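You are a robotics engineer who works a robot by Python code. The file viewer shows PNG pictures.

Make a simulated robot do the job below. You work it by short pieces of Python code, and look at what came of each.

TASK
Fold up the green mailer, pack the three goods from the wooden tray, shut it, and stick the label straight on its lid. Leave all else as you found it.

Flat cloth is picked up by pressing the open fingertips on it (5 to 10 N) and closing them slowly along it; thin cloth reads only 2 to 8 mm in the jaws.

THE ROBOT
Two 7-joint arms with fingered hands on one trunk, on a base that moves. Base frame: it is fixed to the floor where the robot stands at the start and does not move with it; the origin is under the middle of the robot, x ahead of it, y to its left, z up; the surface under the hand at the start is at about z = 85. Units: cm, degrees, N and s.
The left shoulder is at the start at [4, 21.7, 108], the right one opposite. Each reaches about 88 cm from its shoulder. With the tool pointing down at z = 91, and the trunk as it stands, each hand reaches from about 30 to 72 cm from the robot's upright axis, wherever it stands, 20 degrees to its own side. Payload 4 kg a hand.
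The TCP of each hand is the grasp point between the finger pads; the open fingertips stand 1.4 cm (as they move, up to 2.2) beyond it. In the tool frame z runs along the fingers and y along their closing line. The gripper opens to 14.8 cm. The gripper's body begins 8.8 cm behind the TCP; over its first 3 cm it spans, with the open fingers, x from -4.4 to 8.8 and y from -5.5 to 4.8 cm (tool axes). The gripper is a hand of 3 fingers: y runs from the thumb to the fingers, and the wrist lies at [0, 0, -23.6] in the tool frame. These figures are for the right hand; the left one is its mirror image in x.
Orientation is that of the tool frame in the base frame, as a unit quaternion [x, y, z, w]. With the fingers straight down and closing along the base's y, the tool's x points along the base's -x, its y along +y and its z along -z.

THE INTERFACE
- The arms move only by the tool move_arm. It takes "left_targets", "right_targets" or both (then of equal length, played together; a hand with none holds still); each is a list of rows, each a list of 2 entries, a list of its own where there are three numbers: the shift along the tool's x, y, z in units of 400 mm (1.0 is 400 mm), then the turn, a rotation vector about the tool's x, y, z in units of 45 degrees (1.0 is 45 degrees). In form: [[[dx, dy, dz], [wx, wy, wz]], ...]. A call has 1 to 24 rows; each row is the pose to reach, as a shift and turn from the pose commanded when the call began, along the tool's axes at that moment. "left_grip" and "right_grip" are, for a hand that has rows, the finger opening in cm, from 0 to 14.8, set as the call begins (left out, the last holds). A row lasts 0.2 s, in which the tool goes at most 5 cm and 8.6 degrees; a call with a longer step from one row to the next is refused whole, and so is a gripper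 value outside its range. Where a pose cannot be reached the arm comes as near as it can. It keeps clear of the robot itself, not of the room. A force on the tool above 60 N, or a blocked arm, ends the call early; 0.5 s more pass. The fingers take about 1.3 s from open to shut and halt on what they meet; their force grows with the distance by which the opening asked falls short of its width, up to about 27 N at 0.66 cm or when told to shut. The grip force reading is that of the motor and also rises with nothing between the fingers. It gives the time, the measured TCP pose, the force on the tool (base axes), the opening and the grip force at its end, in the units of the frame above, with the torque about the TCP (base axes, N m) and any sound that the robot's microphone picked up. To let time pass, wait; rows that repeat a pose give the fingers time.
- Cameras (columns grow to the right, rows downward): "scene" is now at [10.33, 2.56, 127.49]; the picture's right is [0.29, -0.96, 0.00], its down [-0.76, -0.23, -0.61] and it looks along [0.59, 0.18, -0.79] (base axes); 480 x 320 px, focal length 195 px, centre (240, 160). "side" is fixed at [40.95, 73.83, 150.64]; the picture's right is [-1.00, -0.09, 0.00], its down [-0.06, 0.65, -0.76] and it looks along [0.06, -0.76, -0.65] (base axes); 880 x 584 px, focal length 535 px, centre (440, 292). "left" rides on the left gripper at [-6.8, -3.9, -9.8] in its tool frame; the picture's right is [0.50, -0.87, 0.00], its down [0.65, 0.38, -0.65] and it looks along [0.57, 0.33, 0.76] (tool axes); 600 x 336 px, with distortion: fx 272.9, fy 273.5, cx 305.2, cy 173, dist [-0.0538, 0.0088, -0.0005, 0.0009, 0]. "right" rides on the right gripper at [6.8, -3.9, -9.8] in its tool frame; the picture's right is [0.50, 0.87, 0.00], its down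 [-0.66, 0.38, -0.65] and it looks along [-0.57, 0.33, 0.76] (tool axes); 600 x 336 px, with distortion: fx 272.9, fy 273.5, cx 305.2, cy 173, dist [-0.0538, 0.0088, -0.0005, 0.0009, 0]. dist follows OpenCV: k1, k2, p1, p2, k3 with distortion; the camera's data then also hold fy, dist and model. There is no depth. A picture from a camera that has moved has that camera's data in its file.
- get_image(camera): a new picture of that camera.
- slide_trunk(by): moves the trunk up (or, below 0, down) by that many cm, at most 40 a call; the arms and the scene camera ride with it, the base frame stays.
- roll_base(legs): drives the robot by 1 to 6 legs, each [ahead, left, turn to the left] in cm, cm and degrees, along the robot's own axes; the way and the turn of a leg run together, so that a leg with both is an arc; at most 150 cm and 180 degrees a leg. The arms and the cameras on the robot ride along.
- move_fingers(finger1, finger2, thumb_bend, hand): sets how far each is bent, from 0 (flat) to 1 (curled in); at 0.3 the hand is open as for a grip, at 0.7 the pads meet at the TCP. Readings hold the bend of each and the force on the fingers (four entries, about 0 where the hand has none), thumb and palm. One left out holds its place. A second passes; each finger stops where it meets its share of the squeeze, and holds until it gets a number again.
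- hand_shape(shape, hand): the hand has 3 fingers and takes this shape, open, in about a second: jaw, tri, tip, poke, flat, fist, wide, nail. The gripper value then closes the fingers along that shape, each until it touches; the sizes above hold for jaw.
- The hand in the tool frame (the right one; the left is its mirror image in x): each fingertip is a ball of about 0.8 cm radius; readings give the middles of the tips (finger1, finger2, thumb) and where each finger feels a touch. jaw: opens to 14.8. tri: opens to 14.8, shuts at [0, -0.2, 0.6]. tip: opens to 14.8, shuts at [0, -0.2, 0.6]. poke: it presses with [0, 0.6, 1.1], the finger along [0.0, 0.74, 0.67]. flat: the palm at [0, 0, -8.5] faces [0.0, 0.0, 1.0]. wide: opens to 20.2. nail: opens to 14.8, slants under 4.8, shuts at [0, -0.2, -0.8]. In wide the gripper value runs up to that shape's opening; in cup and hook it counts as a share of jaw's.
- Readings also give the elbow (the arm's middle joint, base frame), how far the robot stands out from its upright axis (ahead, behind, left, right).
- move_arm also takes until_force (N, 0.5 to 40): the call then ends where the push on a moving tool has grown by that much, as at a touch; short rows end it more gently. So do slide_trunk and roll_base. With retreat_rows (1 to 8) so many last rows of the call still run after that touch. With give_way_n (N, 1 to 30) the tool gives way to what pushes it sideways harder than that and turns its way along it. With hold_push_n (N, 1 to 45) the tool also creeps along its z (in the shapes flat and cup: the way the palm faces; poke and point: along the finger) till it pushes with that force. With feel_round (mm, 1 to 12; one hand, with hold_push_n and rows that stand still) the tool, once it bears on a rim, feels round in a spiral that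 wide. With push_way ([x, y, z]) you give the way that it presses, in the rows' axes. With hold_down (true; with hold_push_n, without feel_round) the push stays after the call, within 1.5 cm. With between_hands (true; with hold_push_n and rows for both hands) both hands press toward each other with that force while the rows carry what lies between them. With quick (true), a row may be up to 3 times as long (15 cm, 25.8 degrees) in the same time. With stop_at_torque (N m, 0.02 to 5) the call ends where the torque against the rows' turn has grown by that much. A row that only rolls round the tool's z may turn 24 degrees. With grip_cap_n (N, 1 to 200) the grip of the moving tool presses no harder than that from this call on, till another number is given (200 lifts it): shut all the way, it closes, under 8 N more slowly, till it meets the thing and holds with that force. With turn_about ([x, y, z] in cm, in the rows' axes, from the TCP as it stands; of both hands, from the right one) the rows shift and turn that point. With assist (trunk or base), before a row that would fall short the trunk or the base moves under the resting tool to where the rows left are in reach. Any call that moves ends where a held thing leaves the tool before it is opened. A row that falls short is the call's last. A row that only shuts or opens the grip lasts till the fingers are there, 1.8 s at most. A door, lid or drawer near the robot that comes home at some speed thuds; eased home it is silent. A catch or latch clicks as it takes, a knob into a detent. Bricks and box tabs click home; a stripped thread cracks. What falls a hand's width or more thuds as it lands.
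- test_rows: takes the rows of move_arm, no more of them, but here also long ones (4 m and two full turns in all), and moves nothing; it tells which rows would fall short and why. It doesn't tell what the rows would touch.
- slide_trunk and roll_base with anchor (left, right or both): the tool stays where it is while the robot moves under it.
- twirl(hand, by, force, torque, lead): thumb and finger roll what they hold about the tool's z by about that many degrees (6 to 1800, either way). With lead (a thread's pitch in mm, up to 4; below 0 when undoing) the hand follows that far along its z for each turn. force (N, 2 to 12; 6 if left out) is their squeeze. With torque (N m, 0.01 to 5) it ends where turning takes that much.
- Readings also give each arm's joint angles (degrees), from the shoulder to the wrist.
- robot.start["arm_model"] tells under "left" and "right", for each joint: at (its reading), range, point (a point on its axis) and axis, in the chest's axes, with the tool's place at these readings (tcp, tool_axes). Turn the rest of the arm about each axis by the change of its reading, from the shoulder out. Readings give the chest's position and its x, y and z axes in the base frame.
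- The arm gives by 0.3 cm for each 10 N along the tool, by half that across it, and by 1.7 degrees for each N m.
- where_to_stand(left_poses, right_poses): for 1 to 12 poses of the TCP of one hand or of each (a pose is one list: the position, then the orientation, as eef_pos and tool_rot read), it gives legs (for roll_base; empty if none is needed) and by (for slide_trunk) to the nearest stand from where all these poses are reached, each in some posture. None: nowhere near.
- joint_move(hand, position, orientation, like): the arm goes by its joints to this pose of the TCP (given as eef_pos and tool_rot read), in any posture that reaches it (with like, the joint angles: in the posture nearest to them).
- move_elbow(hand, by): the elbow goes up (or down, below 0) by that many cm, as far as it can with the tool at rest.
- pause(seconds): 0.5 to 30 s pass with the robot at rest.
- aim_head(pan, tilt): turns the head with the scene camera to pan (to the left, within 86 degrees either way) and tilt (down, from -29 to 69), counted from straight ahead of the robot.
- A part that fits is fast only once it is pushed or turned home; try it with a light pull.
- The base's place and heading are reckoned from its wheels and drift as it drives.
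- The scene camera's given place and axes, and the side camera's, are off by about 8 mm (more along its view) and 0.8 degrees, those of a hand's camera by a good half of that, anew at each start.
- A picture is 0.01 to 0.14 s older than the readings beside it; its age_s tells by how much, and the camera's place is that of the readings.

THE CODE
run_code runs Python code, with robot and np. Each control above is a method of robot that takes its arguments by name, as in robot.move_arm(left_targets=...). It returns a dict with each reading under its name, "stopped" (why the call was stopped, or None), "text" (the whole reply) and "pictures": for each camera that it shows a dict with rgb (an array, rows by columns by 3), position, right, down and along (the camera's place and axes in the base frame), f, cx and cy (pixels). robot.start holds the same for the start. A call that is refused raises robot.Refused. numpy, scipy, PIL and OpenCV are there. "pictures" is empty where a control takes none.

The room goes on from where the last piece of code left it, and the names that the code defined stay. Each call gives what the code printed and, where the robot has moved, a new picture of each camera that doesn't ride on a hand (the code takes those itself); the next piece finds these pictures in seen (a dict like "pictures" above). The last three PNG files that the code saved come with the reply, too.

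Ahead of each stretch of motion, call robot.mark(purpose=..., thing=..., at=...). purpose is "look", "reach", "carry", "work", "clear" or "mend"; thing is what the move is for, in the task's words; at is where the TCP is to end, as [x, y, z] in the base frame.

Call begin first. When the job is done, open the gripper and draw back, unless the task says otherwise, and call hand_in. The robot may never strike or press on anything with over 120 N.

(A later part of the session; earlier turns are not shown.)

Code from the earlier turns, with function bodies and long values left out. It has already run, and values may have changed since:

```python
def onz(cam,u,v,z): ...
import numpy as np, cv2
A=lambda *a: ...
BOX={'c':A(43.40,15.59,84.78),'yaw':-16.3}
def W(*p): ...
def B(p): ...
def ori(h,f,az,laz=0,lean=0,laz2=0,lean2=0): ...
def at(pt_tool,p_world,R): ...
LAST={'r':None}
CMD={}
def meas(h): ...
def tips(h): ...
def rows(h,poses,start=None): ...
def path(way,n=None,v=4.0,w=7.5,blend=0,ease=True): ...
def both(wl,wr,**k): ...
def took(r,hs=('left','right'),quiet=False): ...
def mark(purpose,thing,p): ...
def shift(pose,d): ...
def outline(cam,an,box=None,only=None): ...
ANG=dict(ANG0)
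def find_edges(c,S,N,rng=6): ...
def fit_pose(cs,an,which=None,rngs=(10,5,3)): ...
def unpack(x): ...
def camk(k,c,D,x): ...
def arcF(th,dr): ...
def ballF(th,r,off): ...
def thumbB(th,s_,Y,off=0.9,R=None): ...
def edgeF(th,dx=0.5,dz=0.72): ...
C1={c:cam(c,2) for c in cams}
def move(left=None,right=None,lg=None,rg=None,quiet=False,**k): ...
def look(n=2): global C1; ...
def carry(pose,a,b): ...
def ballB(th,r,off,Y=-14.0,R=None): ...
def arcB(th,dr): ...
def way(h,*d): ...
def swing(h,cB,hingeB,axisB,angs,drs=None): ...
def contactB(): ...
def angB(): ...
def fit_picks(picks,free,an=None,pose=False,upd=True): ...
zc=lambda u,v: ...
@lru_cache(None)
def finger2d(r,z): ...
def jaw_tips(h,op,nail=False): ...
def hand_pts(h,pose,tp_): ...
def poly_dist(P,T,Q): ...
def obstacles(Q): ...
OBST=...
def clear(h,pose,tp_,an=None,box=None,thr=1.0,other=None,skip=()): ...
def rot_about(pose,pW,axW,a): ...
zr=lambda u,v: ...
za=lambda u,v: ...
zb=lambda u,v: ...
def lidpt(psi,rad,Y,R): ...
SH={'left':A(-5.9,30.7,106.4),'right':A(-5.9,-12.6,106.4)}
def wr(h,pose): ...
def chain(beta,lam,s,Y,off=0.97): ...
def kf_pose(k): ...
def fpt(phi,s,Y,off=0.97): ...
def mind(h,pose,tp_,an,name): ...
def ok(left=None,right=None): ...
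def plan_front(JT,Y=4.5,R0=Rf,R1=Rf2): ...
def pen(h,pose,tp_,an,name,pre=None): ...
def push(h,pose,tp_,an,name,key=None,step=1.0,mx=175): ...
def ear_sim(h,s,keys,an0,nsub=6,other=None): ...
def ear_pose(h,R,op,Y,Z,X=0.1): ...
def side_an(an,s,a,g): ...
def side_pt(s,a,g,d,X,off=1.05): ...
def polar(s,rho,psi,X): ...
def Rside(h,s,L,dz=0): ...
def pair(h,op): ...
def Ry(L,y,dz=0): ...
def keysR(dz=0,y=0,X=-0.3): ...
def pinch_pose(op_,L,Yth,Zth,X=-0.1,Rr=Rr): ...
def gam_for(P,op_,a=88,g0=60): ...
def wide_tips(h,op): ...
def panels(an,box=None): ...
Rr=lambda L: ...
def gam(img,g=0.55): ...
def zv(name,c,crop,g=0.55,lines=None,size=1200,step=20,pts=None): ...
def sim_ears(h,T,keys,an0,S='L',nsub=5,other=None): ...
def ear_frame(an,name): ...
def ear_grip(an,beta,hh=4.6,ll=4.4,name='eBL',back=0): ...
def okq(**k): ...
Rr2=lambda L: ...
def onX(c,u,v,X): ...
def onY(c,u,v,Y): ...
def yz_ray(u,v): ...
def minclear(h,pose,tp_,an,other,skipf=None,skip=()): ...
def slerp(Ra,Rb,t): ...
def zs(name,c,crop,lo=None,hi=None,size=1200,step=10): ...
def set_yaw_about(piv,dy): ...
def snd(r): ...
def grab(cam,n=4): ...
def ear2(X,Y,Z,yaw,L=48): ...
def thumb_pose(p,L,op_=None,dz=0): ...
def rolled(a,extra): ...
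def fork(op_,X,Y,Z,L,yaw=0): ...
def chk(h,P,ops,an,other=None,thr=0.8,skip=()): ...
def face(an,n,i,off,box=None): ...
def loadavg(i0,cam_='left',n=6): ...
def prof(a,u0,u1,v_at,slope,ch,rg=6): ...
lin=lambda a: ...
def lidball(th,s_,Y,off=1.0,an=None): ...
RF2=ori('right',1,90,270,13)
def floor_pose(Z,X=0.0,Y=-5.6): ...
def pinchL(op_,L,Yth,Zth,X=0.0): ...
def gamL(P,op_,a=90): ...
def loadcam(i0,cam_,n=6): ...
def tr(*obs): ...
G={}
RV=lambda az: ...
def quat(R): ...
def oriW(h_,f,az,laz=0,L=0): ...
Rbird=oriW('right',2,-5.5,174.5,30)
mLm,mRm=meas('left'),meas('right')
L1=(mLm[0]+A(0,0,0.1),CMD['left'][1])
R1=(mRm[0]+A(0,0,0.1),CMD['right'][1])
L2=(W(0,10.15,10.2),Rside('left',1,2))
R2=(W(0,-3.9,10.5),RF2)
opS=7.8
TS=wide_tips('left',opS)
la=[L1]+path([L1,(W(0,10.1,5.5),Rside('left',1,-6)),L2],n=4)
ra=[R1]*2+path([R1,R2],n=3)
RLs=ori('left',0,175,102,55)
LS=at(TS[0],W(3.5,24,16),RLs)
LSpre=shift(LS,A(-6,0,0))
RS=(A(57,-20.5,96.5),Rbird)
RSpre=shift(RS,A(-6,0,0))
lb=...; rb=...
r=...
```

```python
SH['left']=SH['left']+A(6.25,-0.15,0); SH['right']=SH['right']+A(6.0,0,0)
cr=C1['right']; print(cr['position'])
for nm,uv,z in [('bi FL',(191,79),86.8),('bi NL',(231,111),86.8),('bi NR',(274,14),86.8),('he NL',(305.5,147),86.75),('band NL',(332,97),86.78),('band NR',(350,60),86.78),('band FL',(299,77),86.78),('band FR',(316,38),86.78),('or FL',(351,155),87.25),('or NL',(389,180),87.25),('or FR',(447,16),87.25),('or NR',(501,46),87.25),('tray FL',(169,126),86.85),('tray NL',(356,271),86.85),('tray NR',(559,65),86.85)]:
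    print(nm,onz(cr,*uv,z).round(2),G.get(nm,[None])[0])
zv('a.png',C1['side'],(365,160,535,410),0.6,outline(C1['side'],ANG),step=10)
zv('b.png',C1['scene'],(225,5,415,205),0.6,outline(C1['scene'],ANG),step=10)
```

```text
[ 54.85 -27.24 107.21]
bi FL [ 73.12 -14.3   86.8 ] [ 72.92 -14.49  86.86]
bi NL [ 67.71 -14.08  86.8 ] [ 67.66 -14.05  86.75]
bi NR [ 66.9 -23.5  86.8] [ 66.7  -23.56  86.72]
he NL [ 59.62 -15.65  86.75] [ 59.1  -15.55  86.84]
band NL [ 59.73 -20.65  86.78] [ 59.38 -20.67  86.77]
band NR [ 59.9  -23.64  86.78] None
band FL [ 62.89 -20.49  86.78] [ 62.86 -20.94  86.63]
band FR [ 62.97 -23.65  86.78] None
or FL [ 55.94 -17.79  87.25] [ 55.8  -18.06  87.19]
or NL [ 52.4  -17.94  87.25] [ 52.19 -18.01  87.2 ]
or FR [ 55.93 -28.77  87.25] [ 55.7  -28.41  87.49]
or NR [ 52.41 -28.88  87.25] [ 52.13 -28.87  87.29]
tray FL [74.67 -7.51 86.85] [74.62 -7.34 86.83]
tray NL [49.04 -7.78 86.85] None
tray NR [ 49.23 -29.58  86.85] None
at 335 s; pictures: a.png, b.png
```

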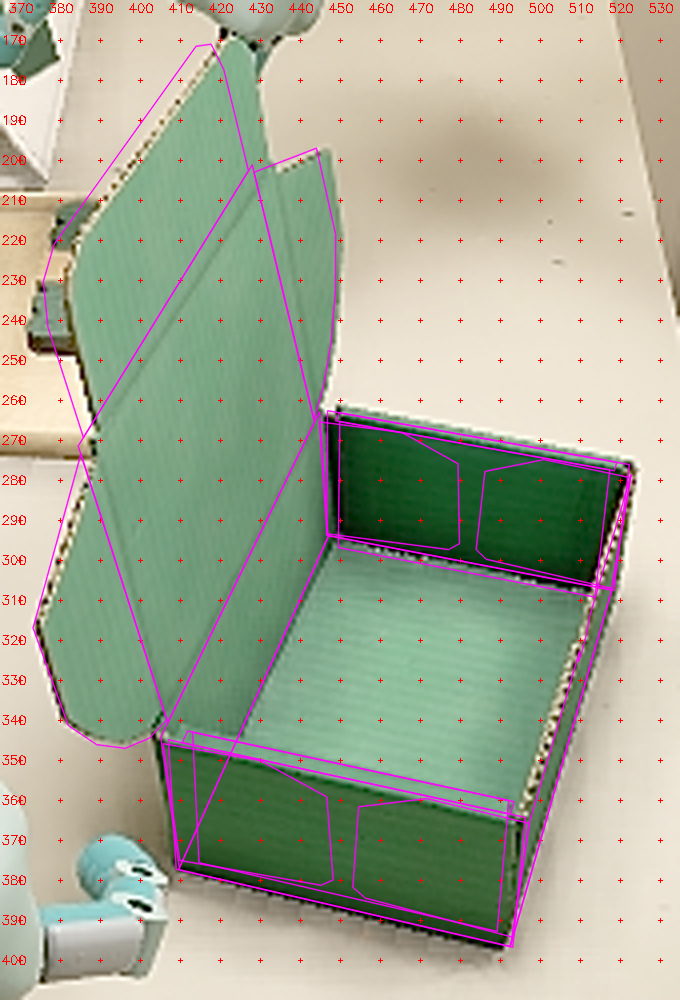

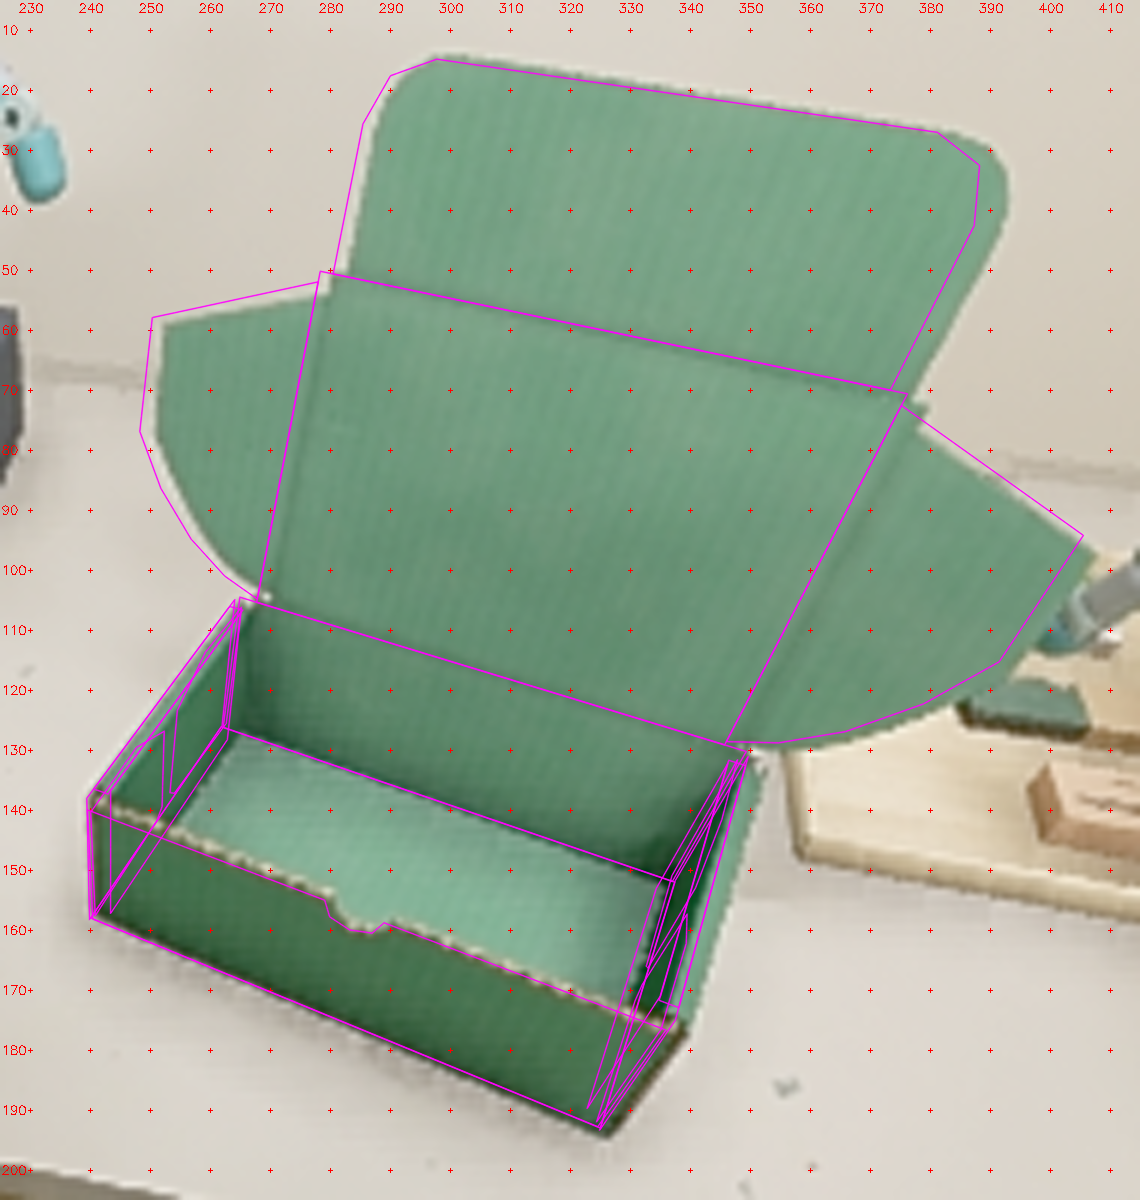

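```python
BOX['c']=A(41.45,8.95,85); BOX['yaw']=-12.4; ANG.update(lid=-7,tuck=3,F=89.5)
OBST['bird']=(A(69.95,-19.02,86.2),-5,A(2.68,4.73,0.6)); OBST['hedge']=(A(61.35,-22.15,86.15),2.0,A(1.6,6.55,0.62)); OBST['orange']=(A(54.15,-23.35,86.4),0.3,A(1.78,5.45,0.83))
Rbird=oriW('right',2,-5,175,28)
Tb=wide_tips('right',12.7); pb=(Tb[0]+Tb[1])/2
def birdP(z): return at(pb,A(69.55,-18.99,z),Rbird)
for z in (90,88,86.6): print(z,wr('right',birdP(z)),clear('right',birdP(z),Tb,ANG,thr=1.2))
w_=path([CMD['right'],birdP(92),birdP(88.2)],blend=2,v=3.6)
print(len(w_),ok(right=w_))
mark('reach','bird box',birdP(86.6)[0])
r=move(right=w_); snd(r); print(tips('right'))
look(3)
cr=C1['right']
zv('b.png',cr,(0,0,600,336),0.8,None)
```

```text
90 61.896567910699936 
88 61.713874848264936 f1_tip/bird 1.0 f0_tip/bird 1.0
86.6 61.62430047920787 f0_tip/tray 0.2 f1_tip/tray 0.2 f1_tip/bird 0.6 f0_tip/bird 0.6 f0_dist/tray 0.6 f1_dist/tray 0.6 f1_dist/bird 0.7 f0_dist/bird 0.7 f0_tip/table 0.7 f1_tip/table 0.7 f0_dist/table 1.2 f1_dist/table 1.2
7 OK
t 336.8 stopped: None
  right tcpB [ 36.61 -21.18   5.42] F_B [-0.51 -0.01  0.4 ] open 12.69 gf 0.1 ff [0.0, 0.0, 0.0, 0.0, 0.1, 0.0] q [97.0, 26.5, -94.4, 48.7, -120.6, 80.2, 6.4]
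     tipsB [[34.52, -27.71, 3.13], [32.99, -15.39, 3.18], [43.14, -20.32, 8.28]]
  + right joints allow a turn about the tool's z of : [180.0, -180.0]
   right err [ 0.32 -0.3   0.01] 0.3 elbow [34.03, -26.04, 110.0]
['t: 336.8']
[[ 69.22 -25.53  88.13]
 [ 70.37 -13.16  88.18]
 [ 79.22 -20.16  93.28]]
at 337 s; pictures: scene, side, b.png
```

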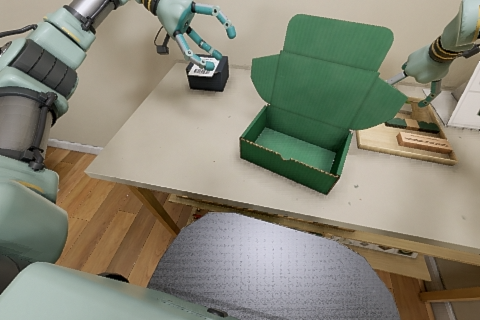

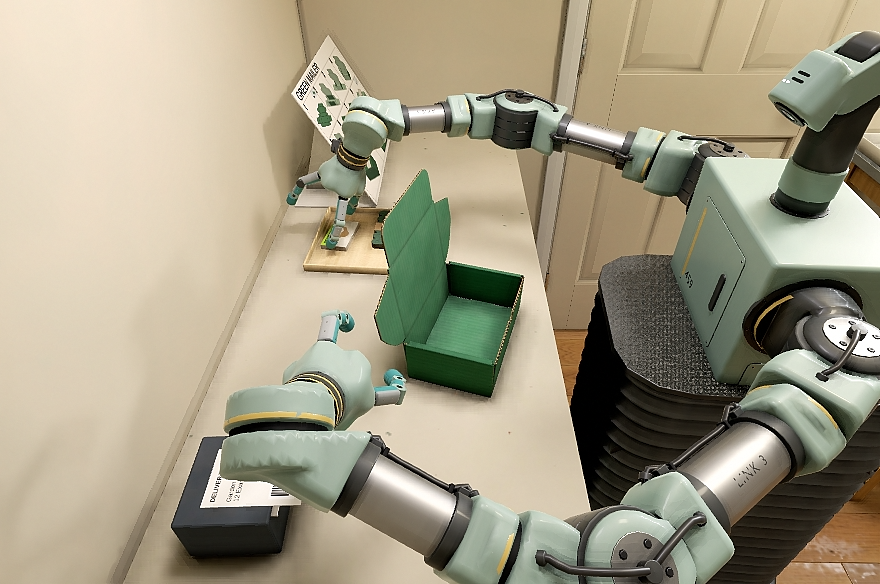

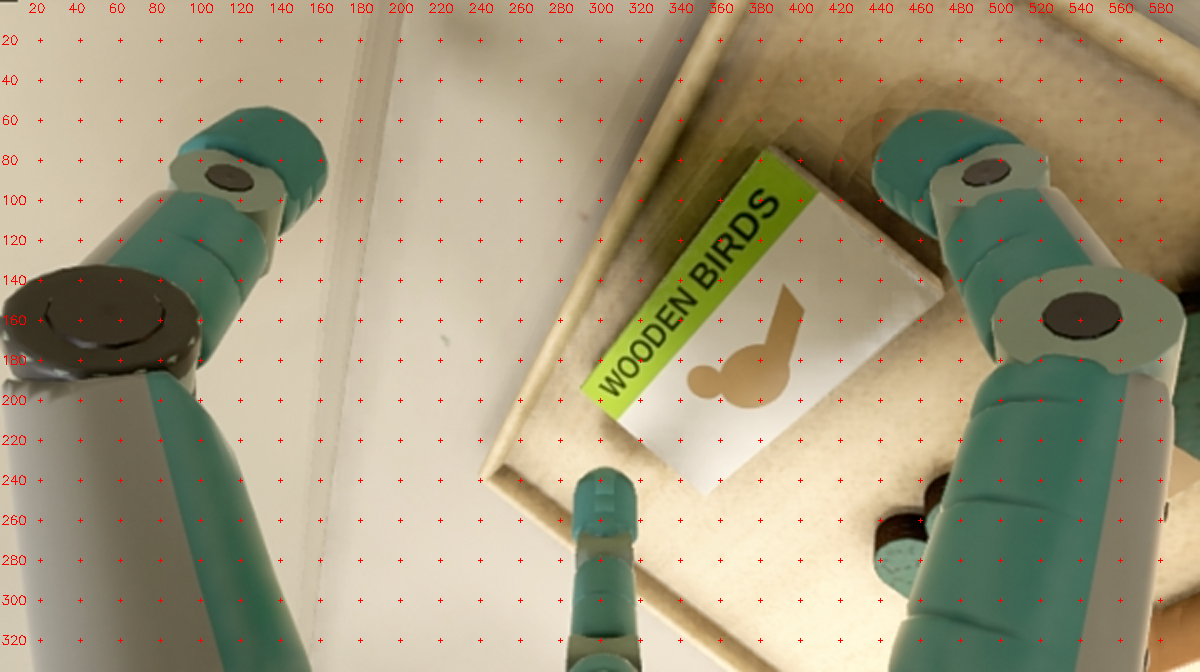

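```python
cs=np.array([onz(cr,*uv,86.8) for uv in [(290,194),(353,247),(470,146),(383,75)]]); print(cs.round(2),cs.mean(0))
cb=(cs.mean(0)+A(69.95,-19.02,86.8))/2
def birdP(z): return at(pb,A(cb[0]-0.42,cb[1]+0.03,z),Rbird)
r=move(right=path([CMD['right'],birdP(87.2),birdP(86.3)],n=6,ease=False),until_force=2.5); snd(r); print(tips('right'))
look(1); zv('b.png',C1['right'],(0,0,600,336),0.8,None)
```

```text
[[ 73.16 -14.56  86.8 ]
 [ 67.71 -14.13  86.8 ]
 [ 66.99 -23.47  86.8 ]
 [ 72.3  -23.95  86.8 ]] [ 70.04 -19.03  86.8 ]
t 338.7 stopped: None
  right tcpB [ 36.18 -20.6    3.78] F_B [0.1  0.02 3.  ] open 12.69 gf 0.1 ff [1.1, 1.2, 0.1, 0.0, 0.0, 0.0] q [95.5, 26.6, -94.7, 50.1, -121.2, 79.3, 8.3]
     tipsB [[34.18, -27.09, 1.66], [32.53, -14.81, 1.57], [42.73, -19.73, 6.56]]
  + right_touch : [[6.46, 4.18, 1.35], [-6.38, 4.19, 1.41], None]
  + right joints allow a turn about the tool's z of : [180.0, -180.0]
   right err [-0.14  0.28  0.27] 0.4 elbow [34.18, -26.26, 108.81]
['t: 338.7']
[[ 69.02 -24.85  86.66]
 [ 70.04 -12.5   86.57]
 [ 78.95 -19.5   91.56]]
at 339 s; pictures: scene, side, b.png
```

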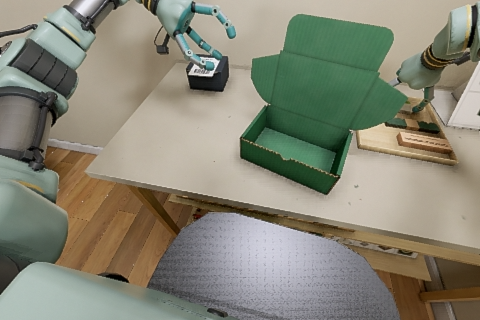

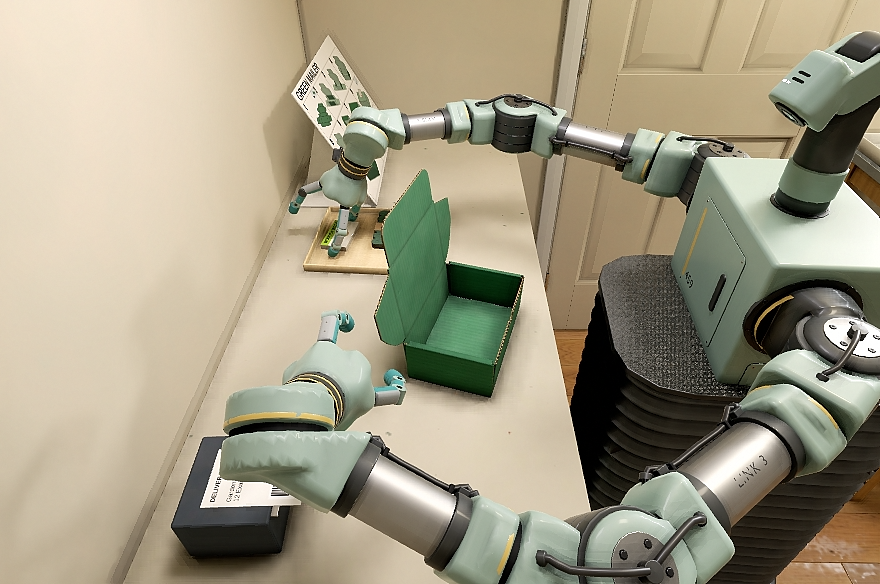

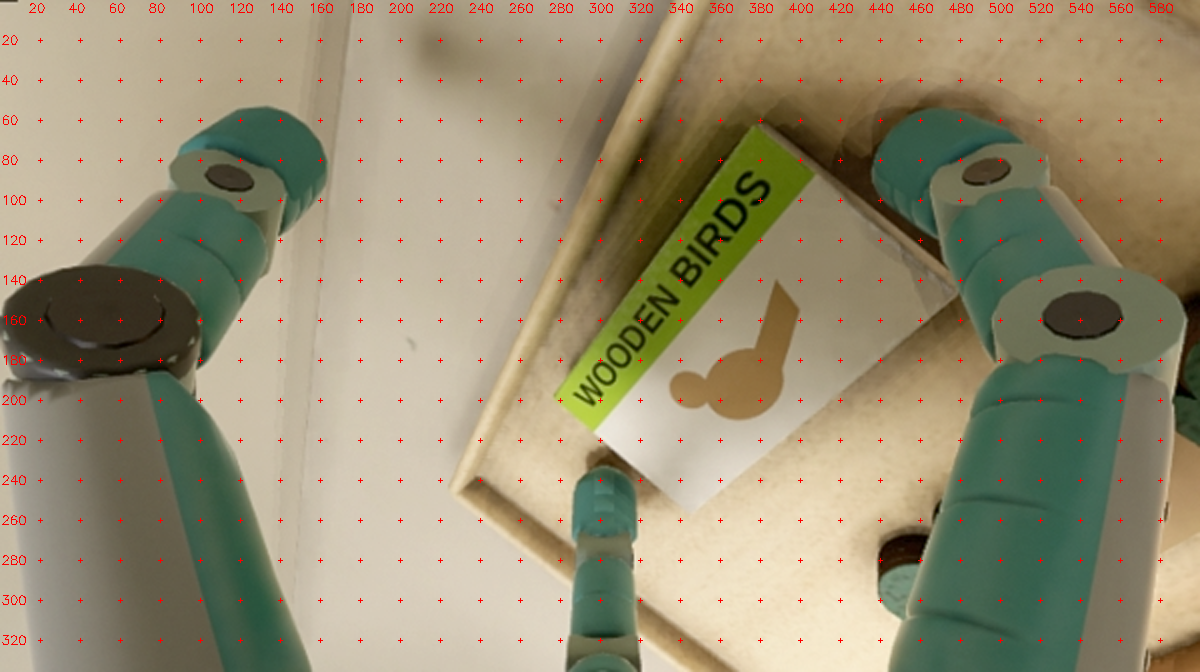

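```python
r=took(robot.move_fingers(finger1=0.5,finger2=0.5,thumb_bend=0.64,hand='right'),('right',)); snd(r); print(r['right_bend'],tips('right'))
look(1); zv('b.png',C1['right'],(0,0,600,336),0.8,None)
```

```text
t 340.1 stopped: None
  right tcpB [ 36.11 -20.65   3.57] F_B [-0.66 -0.25  1.1 ] open 5.91 gf 2.1 ff [1.9, 1.8, 0.1, 0.0, 0.0, 0.1] q [95.5, 26.6, -94.7, 50.0, -121.2, 79.3, 8.3]
     tipsB [[34.58, -26.21, 1.53], [33.02, -15.31, 1.49], [38.47, -20.3, 4.02]]
  + left_mean force : [0.02, 0.05, -0.06]
  + right_mean force : [-0.32, 0.28, 2.34]
  + right_touch : [[4.87, 3.2, 1.2], [-5.13, 3.39, 1.04], None]
['t: 340.1']
[0.41, 0.4, 0.63] [[ 69.6  -24.08  86.53]
 [ 70.41 -13.09  86.49]
 [ 74.66 -19.14  89.02]]
at 340 s; pictures: scene, side, b.png
```

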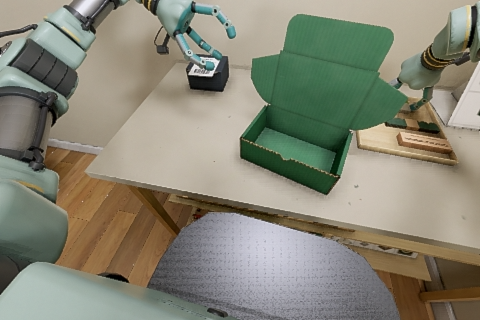

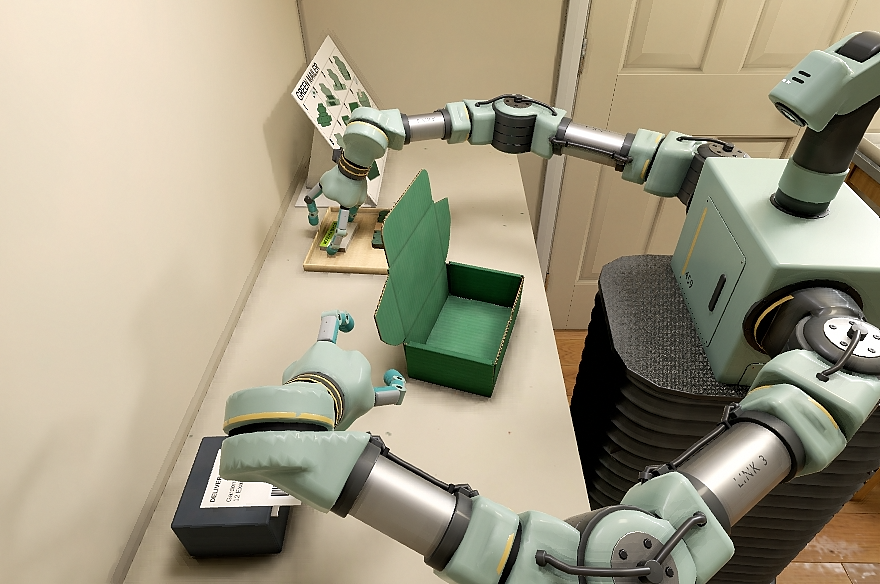

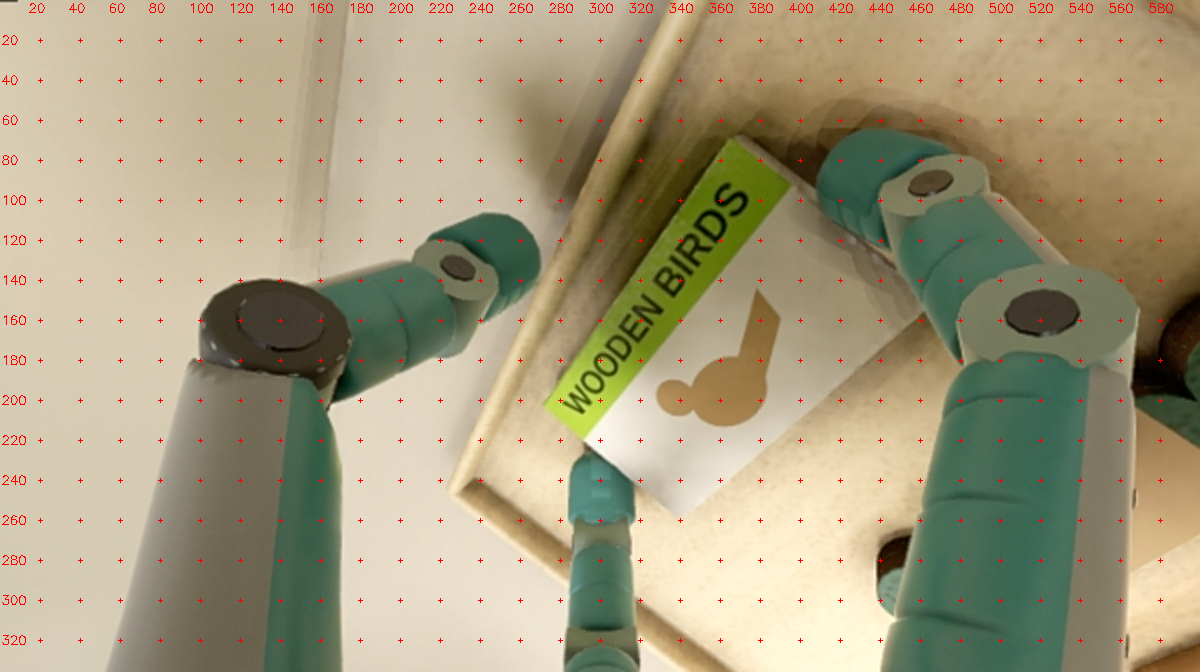

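```python
mR=meas('right'); CMD['right']=CMD['right']
Pu=shift(CMD['right'],A(-1.0,-0.3,4.5))
mark('carry','bird box',W(3,0,3.3))
r=move(right=[shift(CMD['right'],A(0,0,0.3)),shift(CMD['right'],A(0,0,1.1))]+path([shift(CMD['right'],A(0,0,1.1)),Pu],n=2,ease=False)); snd(r); print(r['right_bend'],tips('right'))
look(2); zv('b.png',C1['right'],(0,0,600,336),0.8,None)
zv('a.png',C1['side'],(280,150,420,290),0.8,None,step=10)
```

```text
t 340.9 stopped: stopped in row 2 (right hand): the held thing left the tool; the commanded pose is now the measured one
  right tcpB [ 36.08 -20.66   3.57] F_B [-0.88 -0.19  0.6 ] open 5.67 gf 3.1 ff [2.6, 2.7, 0.0, 0.1, 0.1, 0.0] q [95.5, 26.6, -94.7, 50.2, -121.3, 79.3, 8.5]
     tipsB [[34.56, -26.23, 1.53], [33.07, -15.56, 1.48], [38.01, -20.4, 3.97]]
  + right_touch : [[4.75, 2.99, 0.89], [-5.05, 3.11, 0.94], None]
  + right joints allow a turn about the tool's z of : [180.0, -180.0]
  + stopped in row 2 (right hand) : the held thing left the tool; the commanded pose is now the measured one
   right err [ 0.67  0.73 -4.44] 0.4 elbow [34.16, -26.27, 109.0]
['t: 340.9', 'stopped in row 2 (right hand): the held thing left the tool; the commanded pose is now the measured one']
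[0.42, 0.4, 0.64] [[ 69.57 -24.09  86.53]
 [ 70.41 -13.35  86.48]
 [ 74.19 -19.14  88.97]]
at 341 s; pictures: scene, side, b.png, a.png
```

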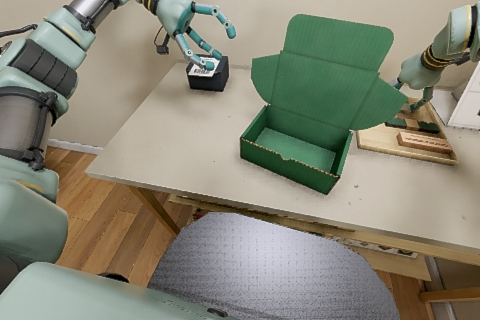

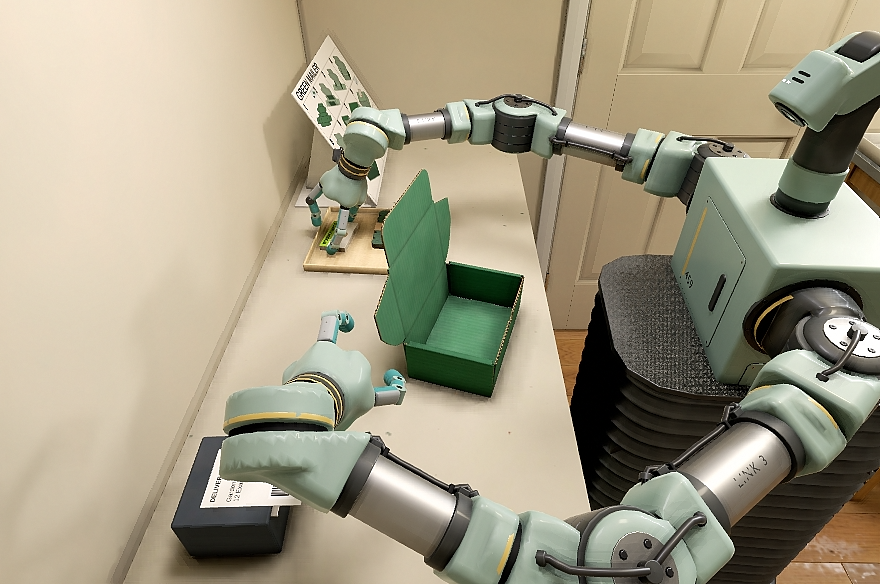

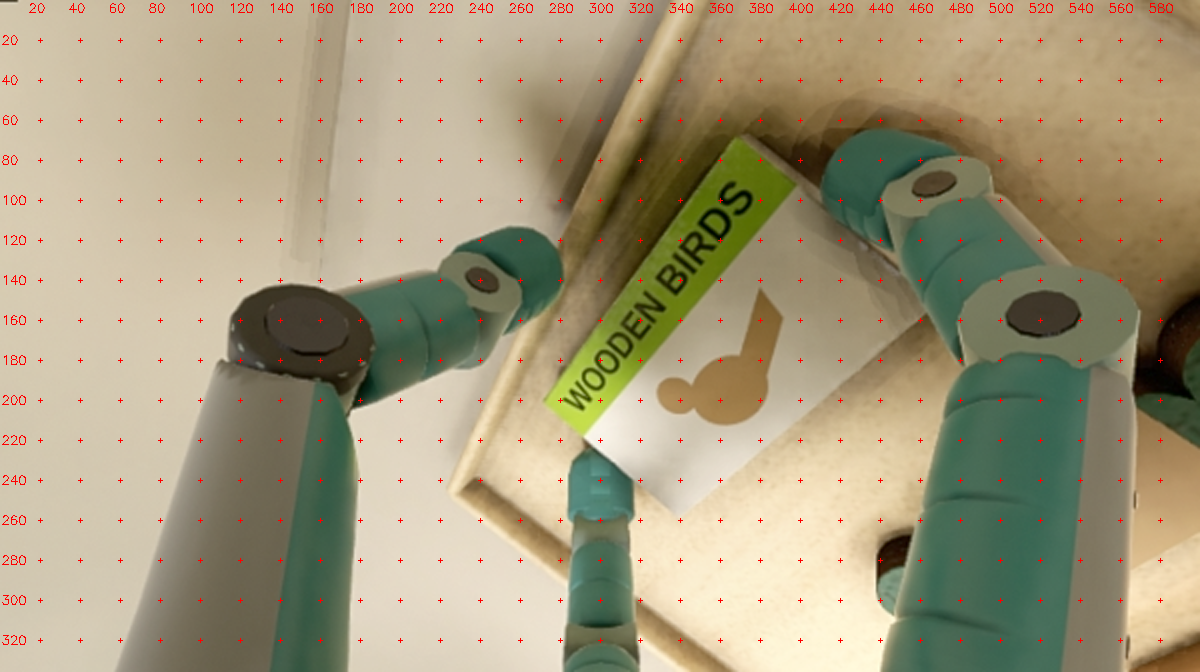

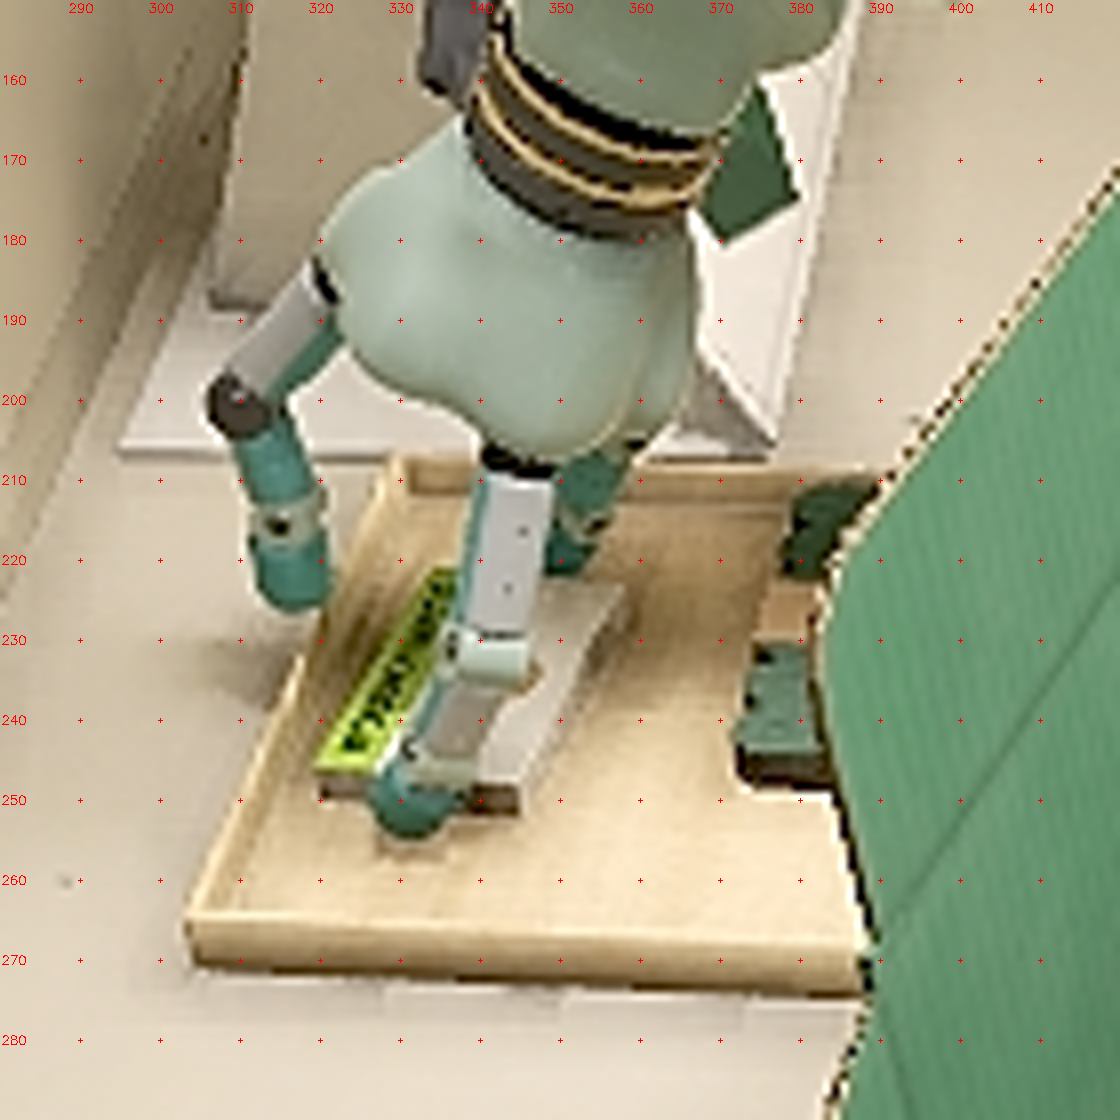

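```python
P0_=CMD['right']
r=move(right=[shift(P0_,A(0,0,0.5))]+path([shift(P0_,A(0,0,0.5)),Pu],n=3,ease=False)); snd(r); print(r['right_bend'],tips('right'))
look(2); zv('b.png',C1['right'],(0,0,600,336),0.8,None)
zv('a.png',C1['side'],(280,150,420,290),0.8,None,step=10)
```

```text
t 342.5 stopped: None
  right tcpB [ 35.45 -21.47   7.96] F_B [0.07 0.63 0.4 ] open 5.56 gf 2.3 ff [2.9, 2.9, 0.1, 0.0, 0.0, 0.0] q [100.0, 28.4, -95.3, 52.7, -120.8, 83.3, 7.0]
     tipsB [[34.02, -26.95, 6.0], [32.44, -16.37, 5.86], [37.37, -21.21, 8.37]]
  + right_touch : [[4.64, 2.86, 0.79], [-4.82, 3.04, 0.69], None]
  + right joints allow a turn about the tool's z of : [180.0, -180.0]
   right err [ 0.04 -0.08 -0.05] 0.1 elbow [33.4, -27.3, 111.6]
['t: 342.5']
[0.42, 0.4, 0.64] [[ 68.89 -24.68  91.  ]
 [ 69.62 -14.    90.86]
 [ 73.4  -19.79  93.37]]
at 343 s; pictures: scene, side, b.png, a.png
```

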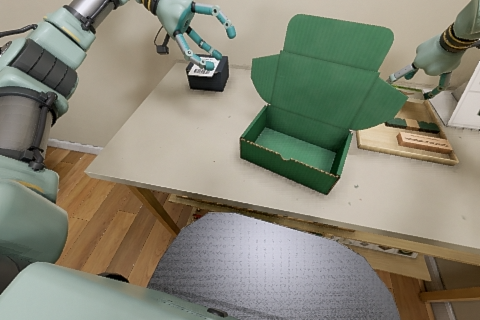

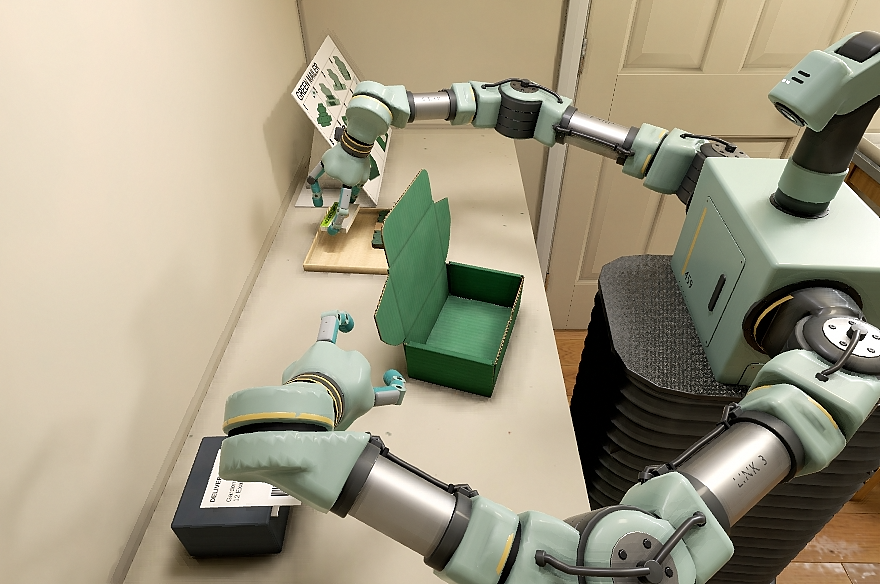

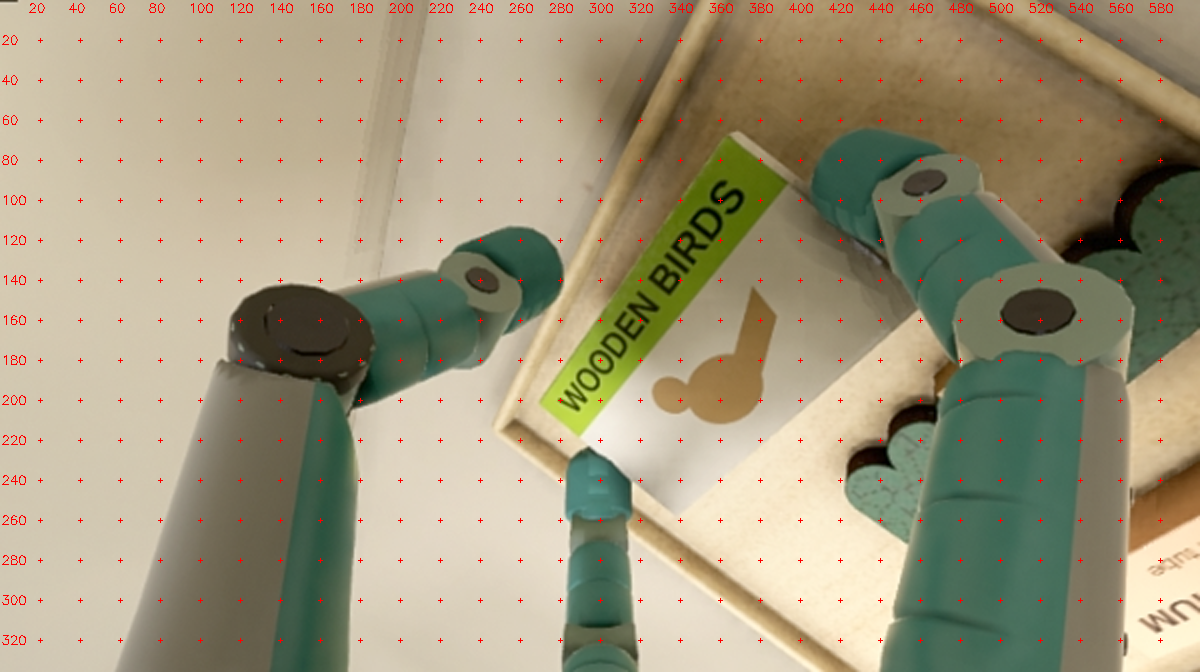

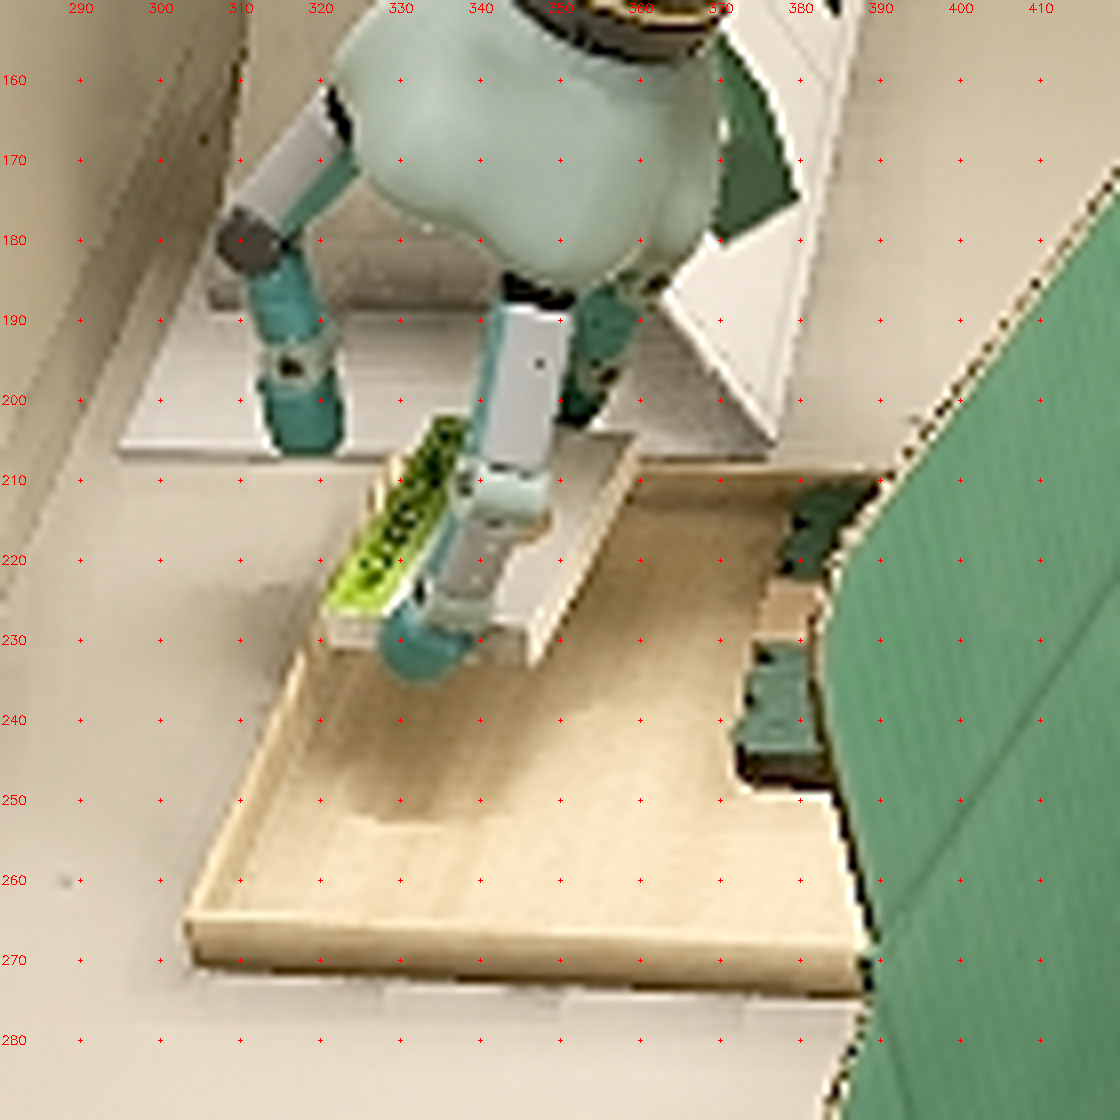

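```python
Tn=[np.array(t) for t in LAST['r']['right_fingertips']]; pn_=(Tn[0]+Tn[1])/2
Rb2=ori('right',2,0,180,28)
def bP(X,Y,Z,t=1): return at(pn_,W(X,Y,Z),slerp(Rbird,Rb2,t))
way_=[CMD['right'],bP(22,-25.5,9.5,0.3),bP(5,-25.5,11,0.7),bP(-0.8,-18,11,0.9),bP(-0.8,-5,11),bP(0.0,0,9.2),bP(0.0,0,2.6)]
w_=path(way_,blend=3,v=4.0)
ob=OBST.pop('bird')
for i,p in enumerate(w_): print(i,B(p[0]+p[1]@pn_).round(1),round(wr('right',p),1),clear('right',p,Tn,ANG,thr=1.6))
print(clear('right',bP(0,0,1.25),Tn,ANG,thr=1.6),ok(right=w_))
```

```text
0 [ 31.3 -22.3   6.6] 59.2 
1 [ 27.8 -23.5   7.7] 55.8 
2 [ 24.3 -24.7   8.8] 52.4 
3 [ 20.6 -25.4   9.6] 48.9 
4 [ 16.7 -25.5  10. ] 45.3 
5 [ 12.9 -25.5  10.3] 41.7 
6 [  9.  -25.5  10.6] 38.1 
7 [  5.2 -24.9  10.9] 34.8 
8 [  2.5 -22.2  11. ] 32.7 
9 [  0.2 -19.1  11. ] 31.7 
10 [ -0.8 -15.3  11. ] 32.3 
11 [ -0.8 -11.5  11. ] 34.2 
12 [-0.8 -7.6 11. ] 36.5 
13 [-0.6 -3.8 10.5] 38.9 
14 [-0.1 -0.6  8.5] 40.9 
15 [-0.  -0.   4.7] 40.6 f2_dist/lid 1.5
16 [0.  0.  2.6] 40.4 f2_dist/Bk 1.2 f2_mid/Bk 1.3 f2_mid/lid 1.3 f1_tip/base 1.3 f2_dist/lid 1.3 f0_tip/base 1.4
f1_tip/base -0.1 f0_tip/base 0.0 f1_tip/table 0.3 f1_dist/base 0.4 f0_tip/table 0.4 f0_dist/base 0.4 f1_dist/table 0.7 f0_dist/table 0.8 f2_dist/Bk 1.1 f2_mid/Bk 1.2 f2_mid/lid 1.3 OK
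at 343 s; pictures: scene, side
```

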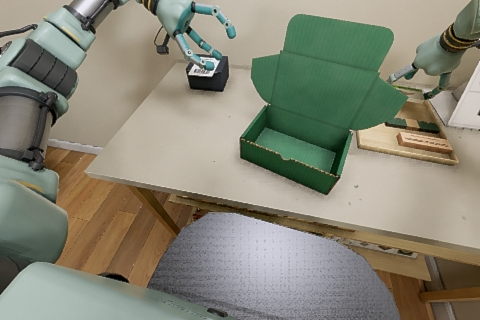

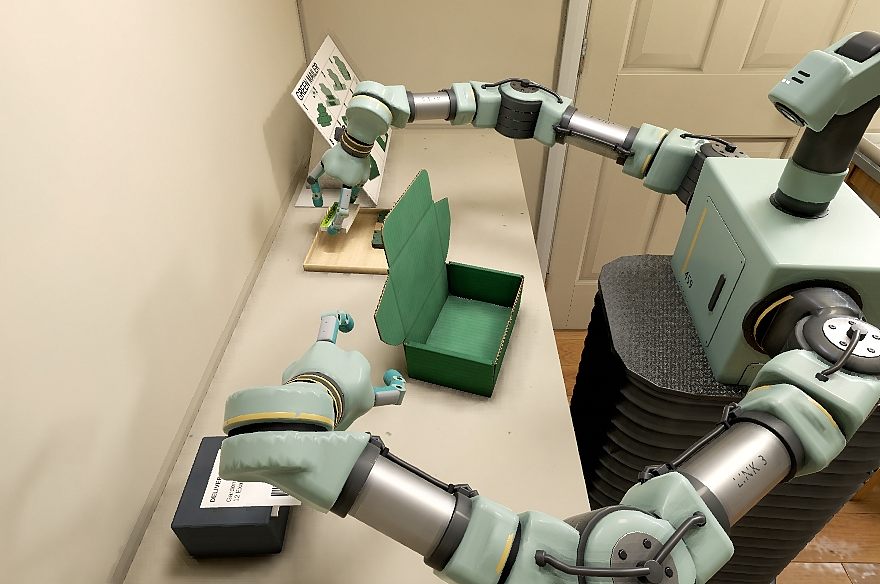

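```python
mark('carry','bird box',bP(0,0,1.25)[0])
r=move(right=w_); snd(r)
if not r['stopped']:
    r=move(right=path([CMD['right'],bP(0,0,1.0)],n=5,ease=False),until_force=2.0); snd(r)
look(2); zv('b.png',C1['right'],(0,0,600,336),0.8,None)
zv('a.png',C1['side'],(365,160,535,410),0.6,None,step=10)
```

```text
t 347.2 stopped: None
  right tcpB [ 2.3  -0.13  4.63] F_B [ 0.37  0.18 -0.3 ] open 5.56 gf 2.7 ff [2.9, 2.9, 0.1, 0.0, 0.0, 0.0] q [105.1, 11.5, -97.5, 116.4, -140.8, 112.4, 80.2]
     tipsB [[0.2, -5.39, 2.66], [-0.04, 5.31, 2.54], [4.25, -0.11, 5.04]]
  + right_touch : [[4.62, 2.72, 0.84], [-4.83, 2.92, 0.88], None]
  + right joints allow a turn about the tool's z of : [110.0, -280.0]
   right err [ 0.08 -0.03 -0.01] 0.3 elbow [35.49, -16.73, 115.1]
['t: 347.2']
t 348.9 stopped: stopped in row 5 (right hand): the force on the tool changed by as much as was asked; the commanded pose now lies on the row's line, as far along as the tool got
  right tcpB [ 2.34 -0.2   3.36] F_B [-0.48  0.3   0.8 ] open 5.55 gf 4.1 ff [3.5, 3.9, 0.0, 0.0, 0.1, 0.0] q [103.7, 11.4, -98.4, 116.8, -142.0, 111.8, 81.1]
     tipsB [[0.23, -5.46, 1.39], [0.09, 5.29, 1.28], [4.28, -0.18, 3.76]]
  + right_touch : [[4.66, 2.92, 0.99], [-5.07, 3.04, 0.98], None]
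  + right joints allow a turn about the tool's z of : [110.0, -280.0]
  + stopped in row 5 (right hand) : the force on the tool changed by as much as was asked; the commanded pose now lies on the row's line, as far along as the tool got
   right err [ 0.12 -0.1   0.32] 0.4 elbow [35.78, -17.01, 114.17]
['t: 348.9', "stopped in row 5 (right hand): the force on the tool changed by as much as was asked; the commanded pose now lies on the row's line, as far along as the tool got"]
at 349 s; pictures: scene, side, b.png, a.png
```

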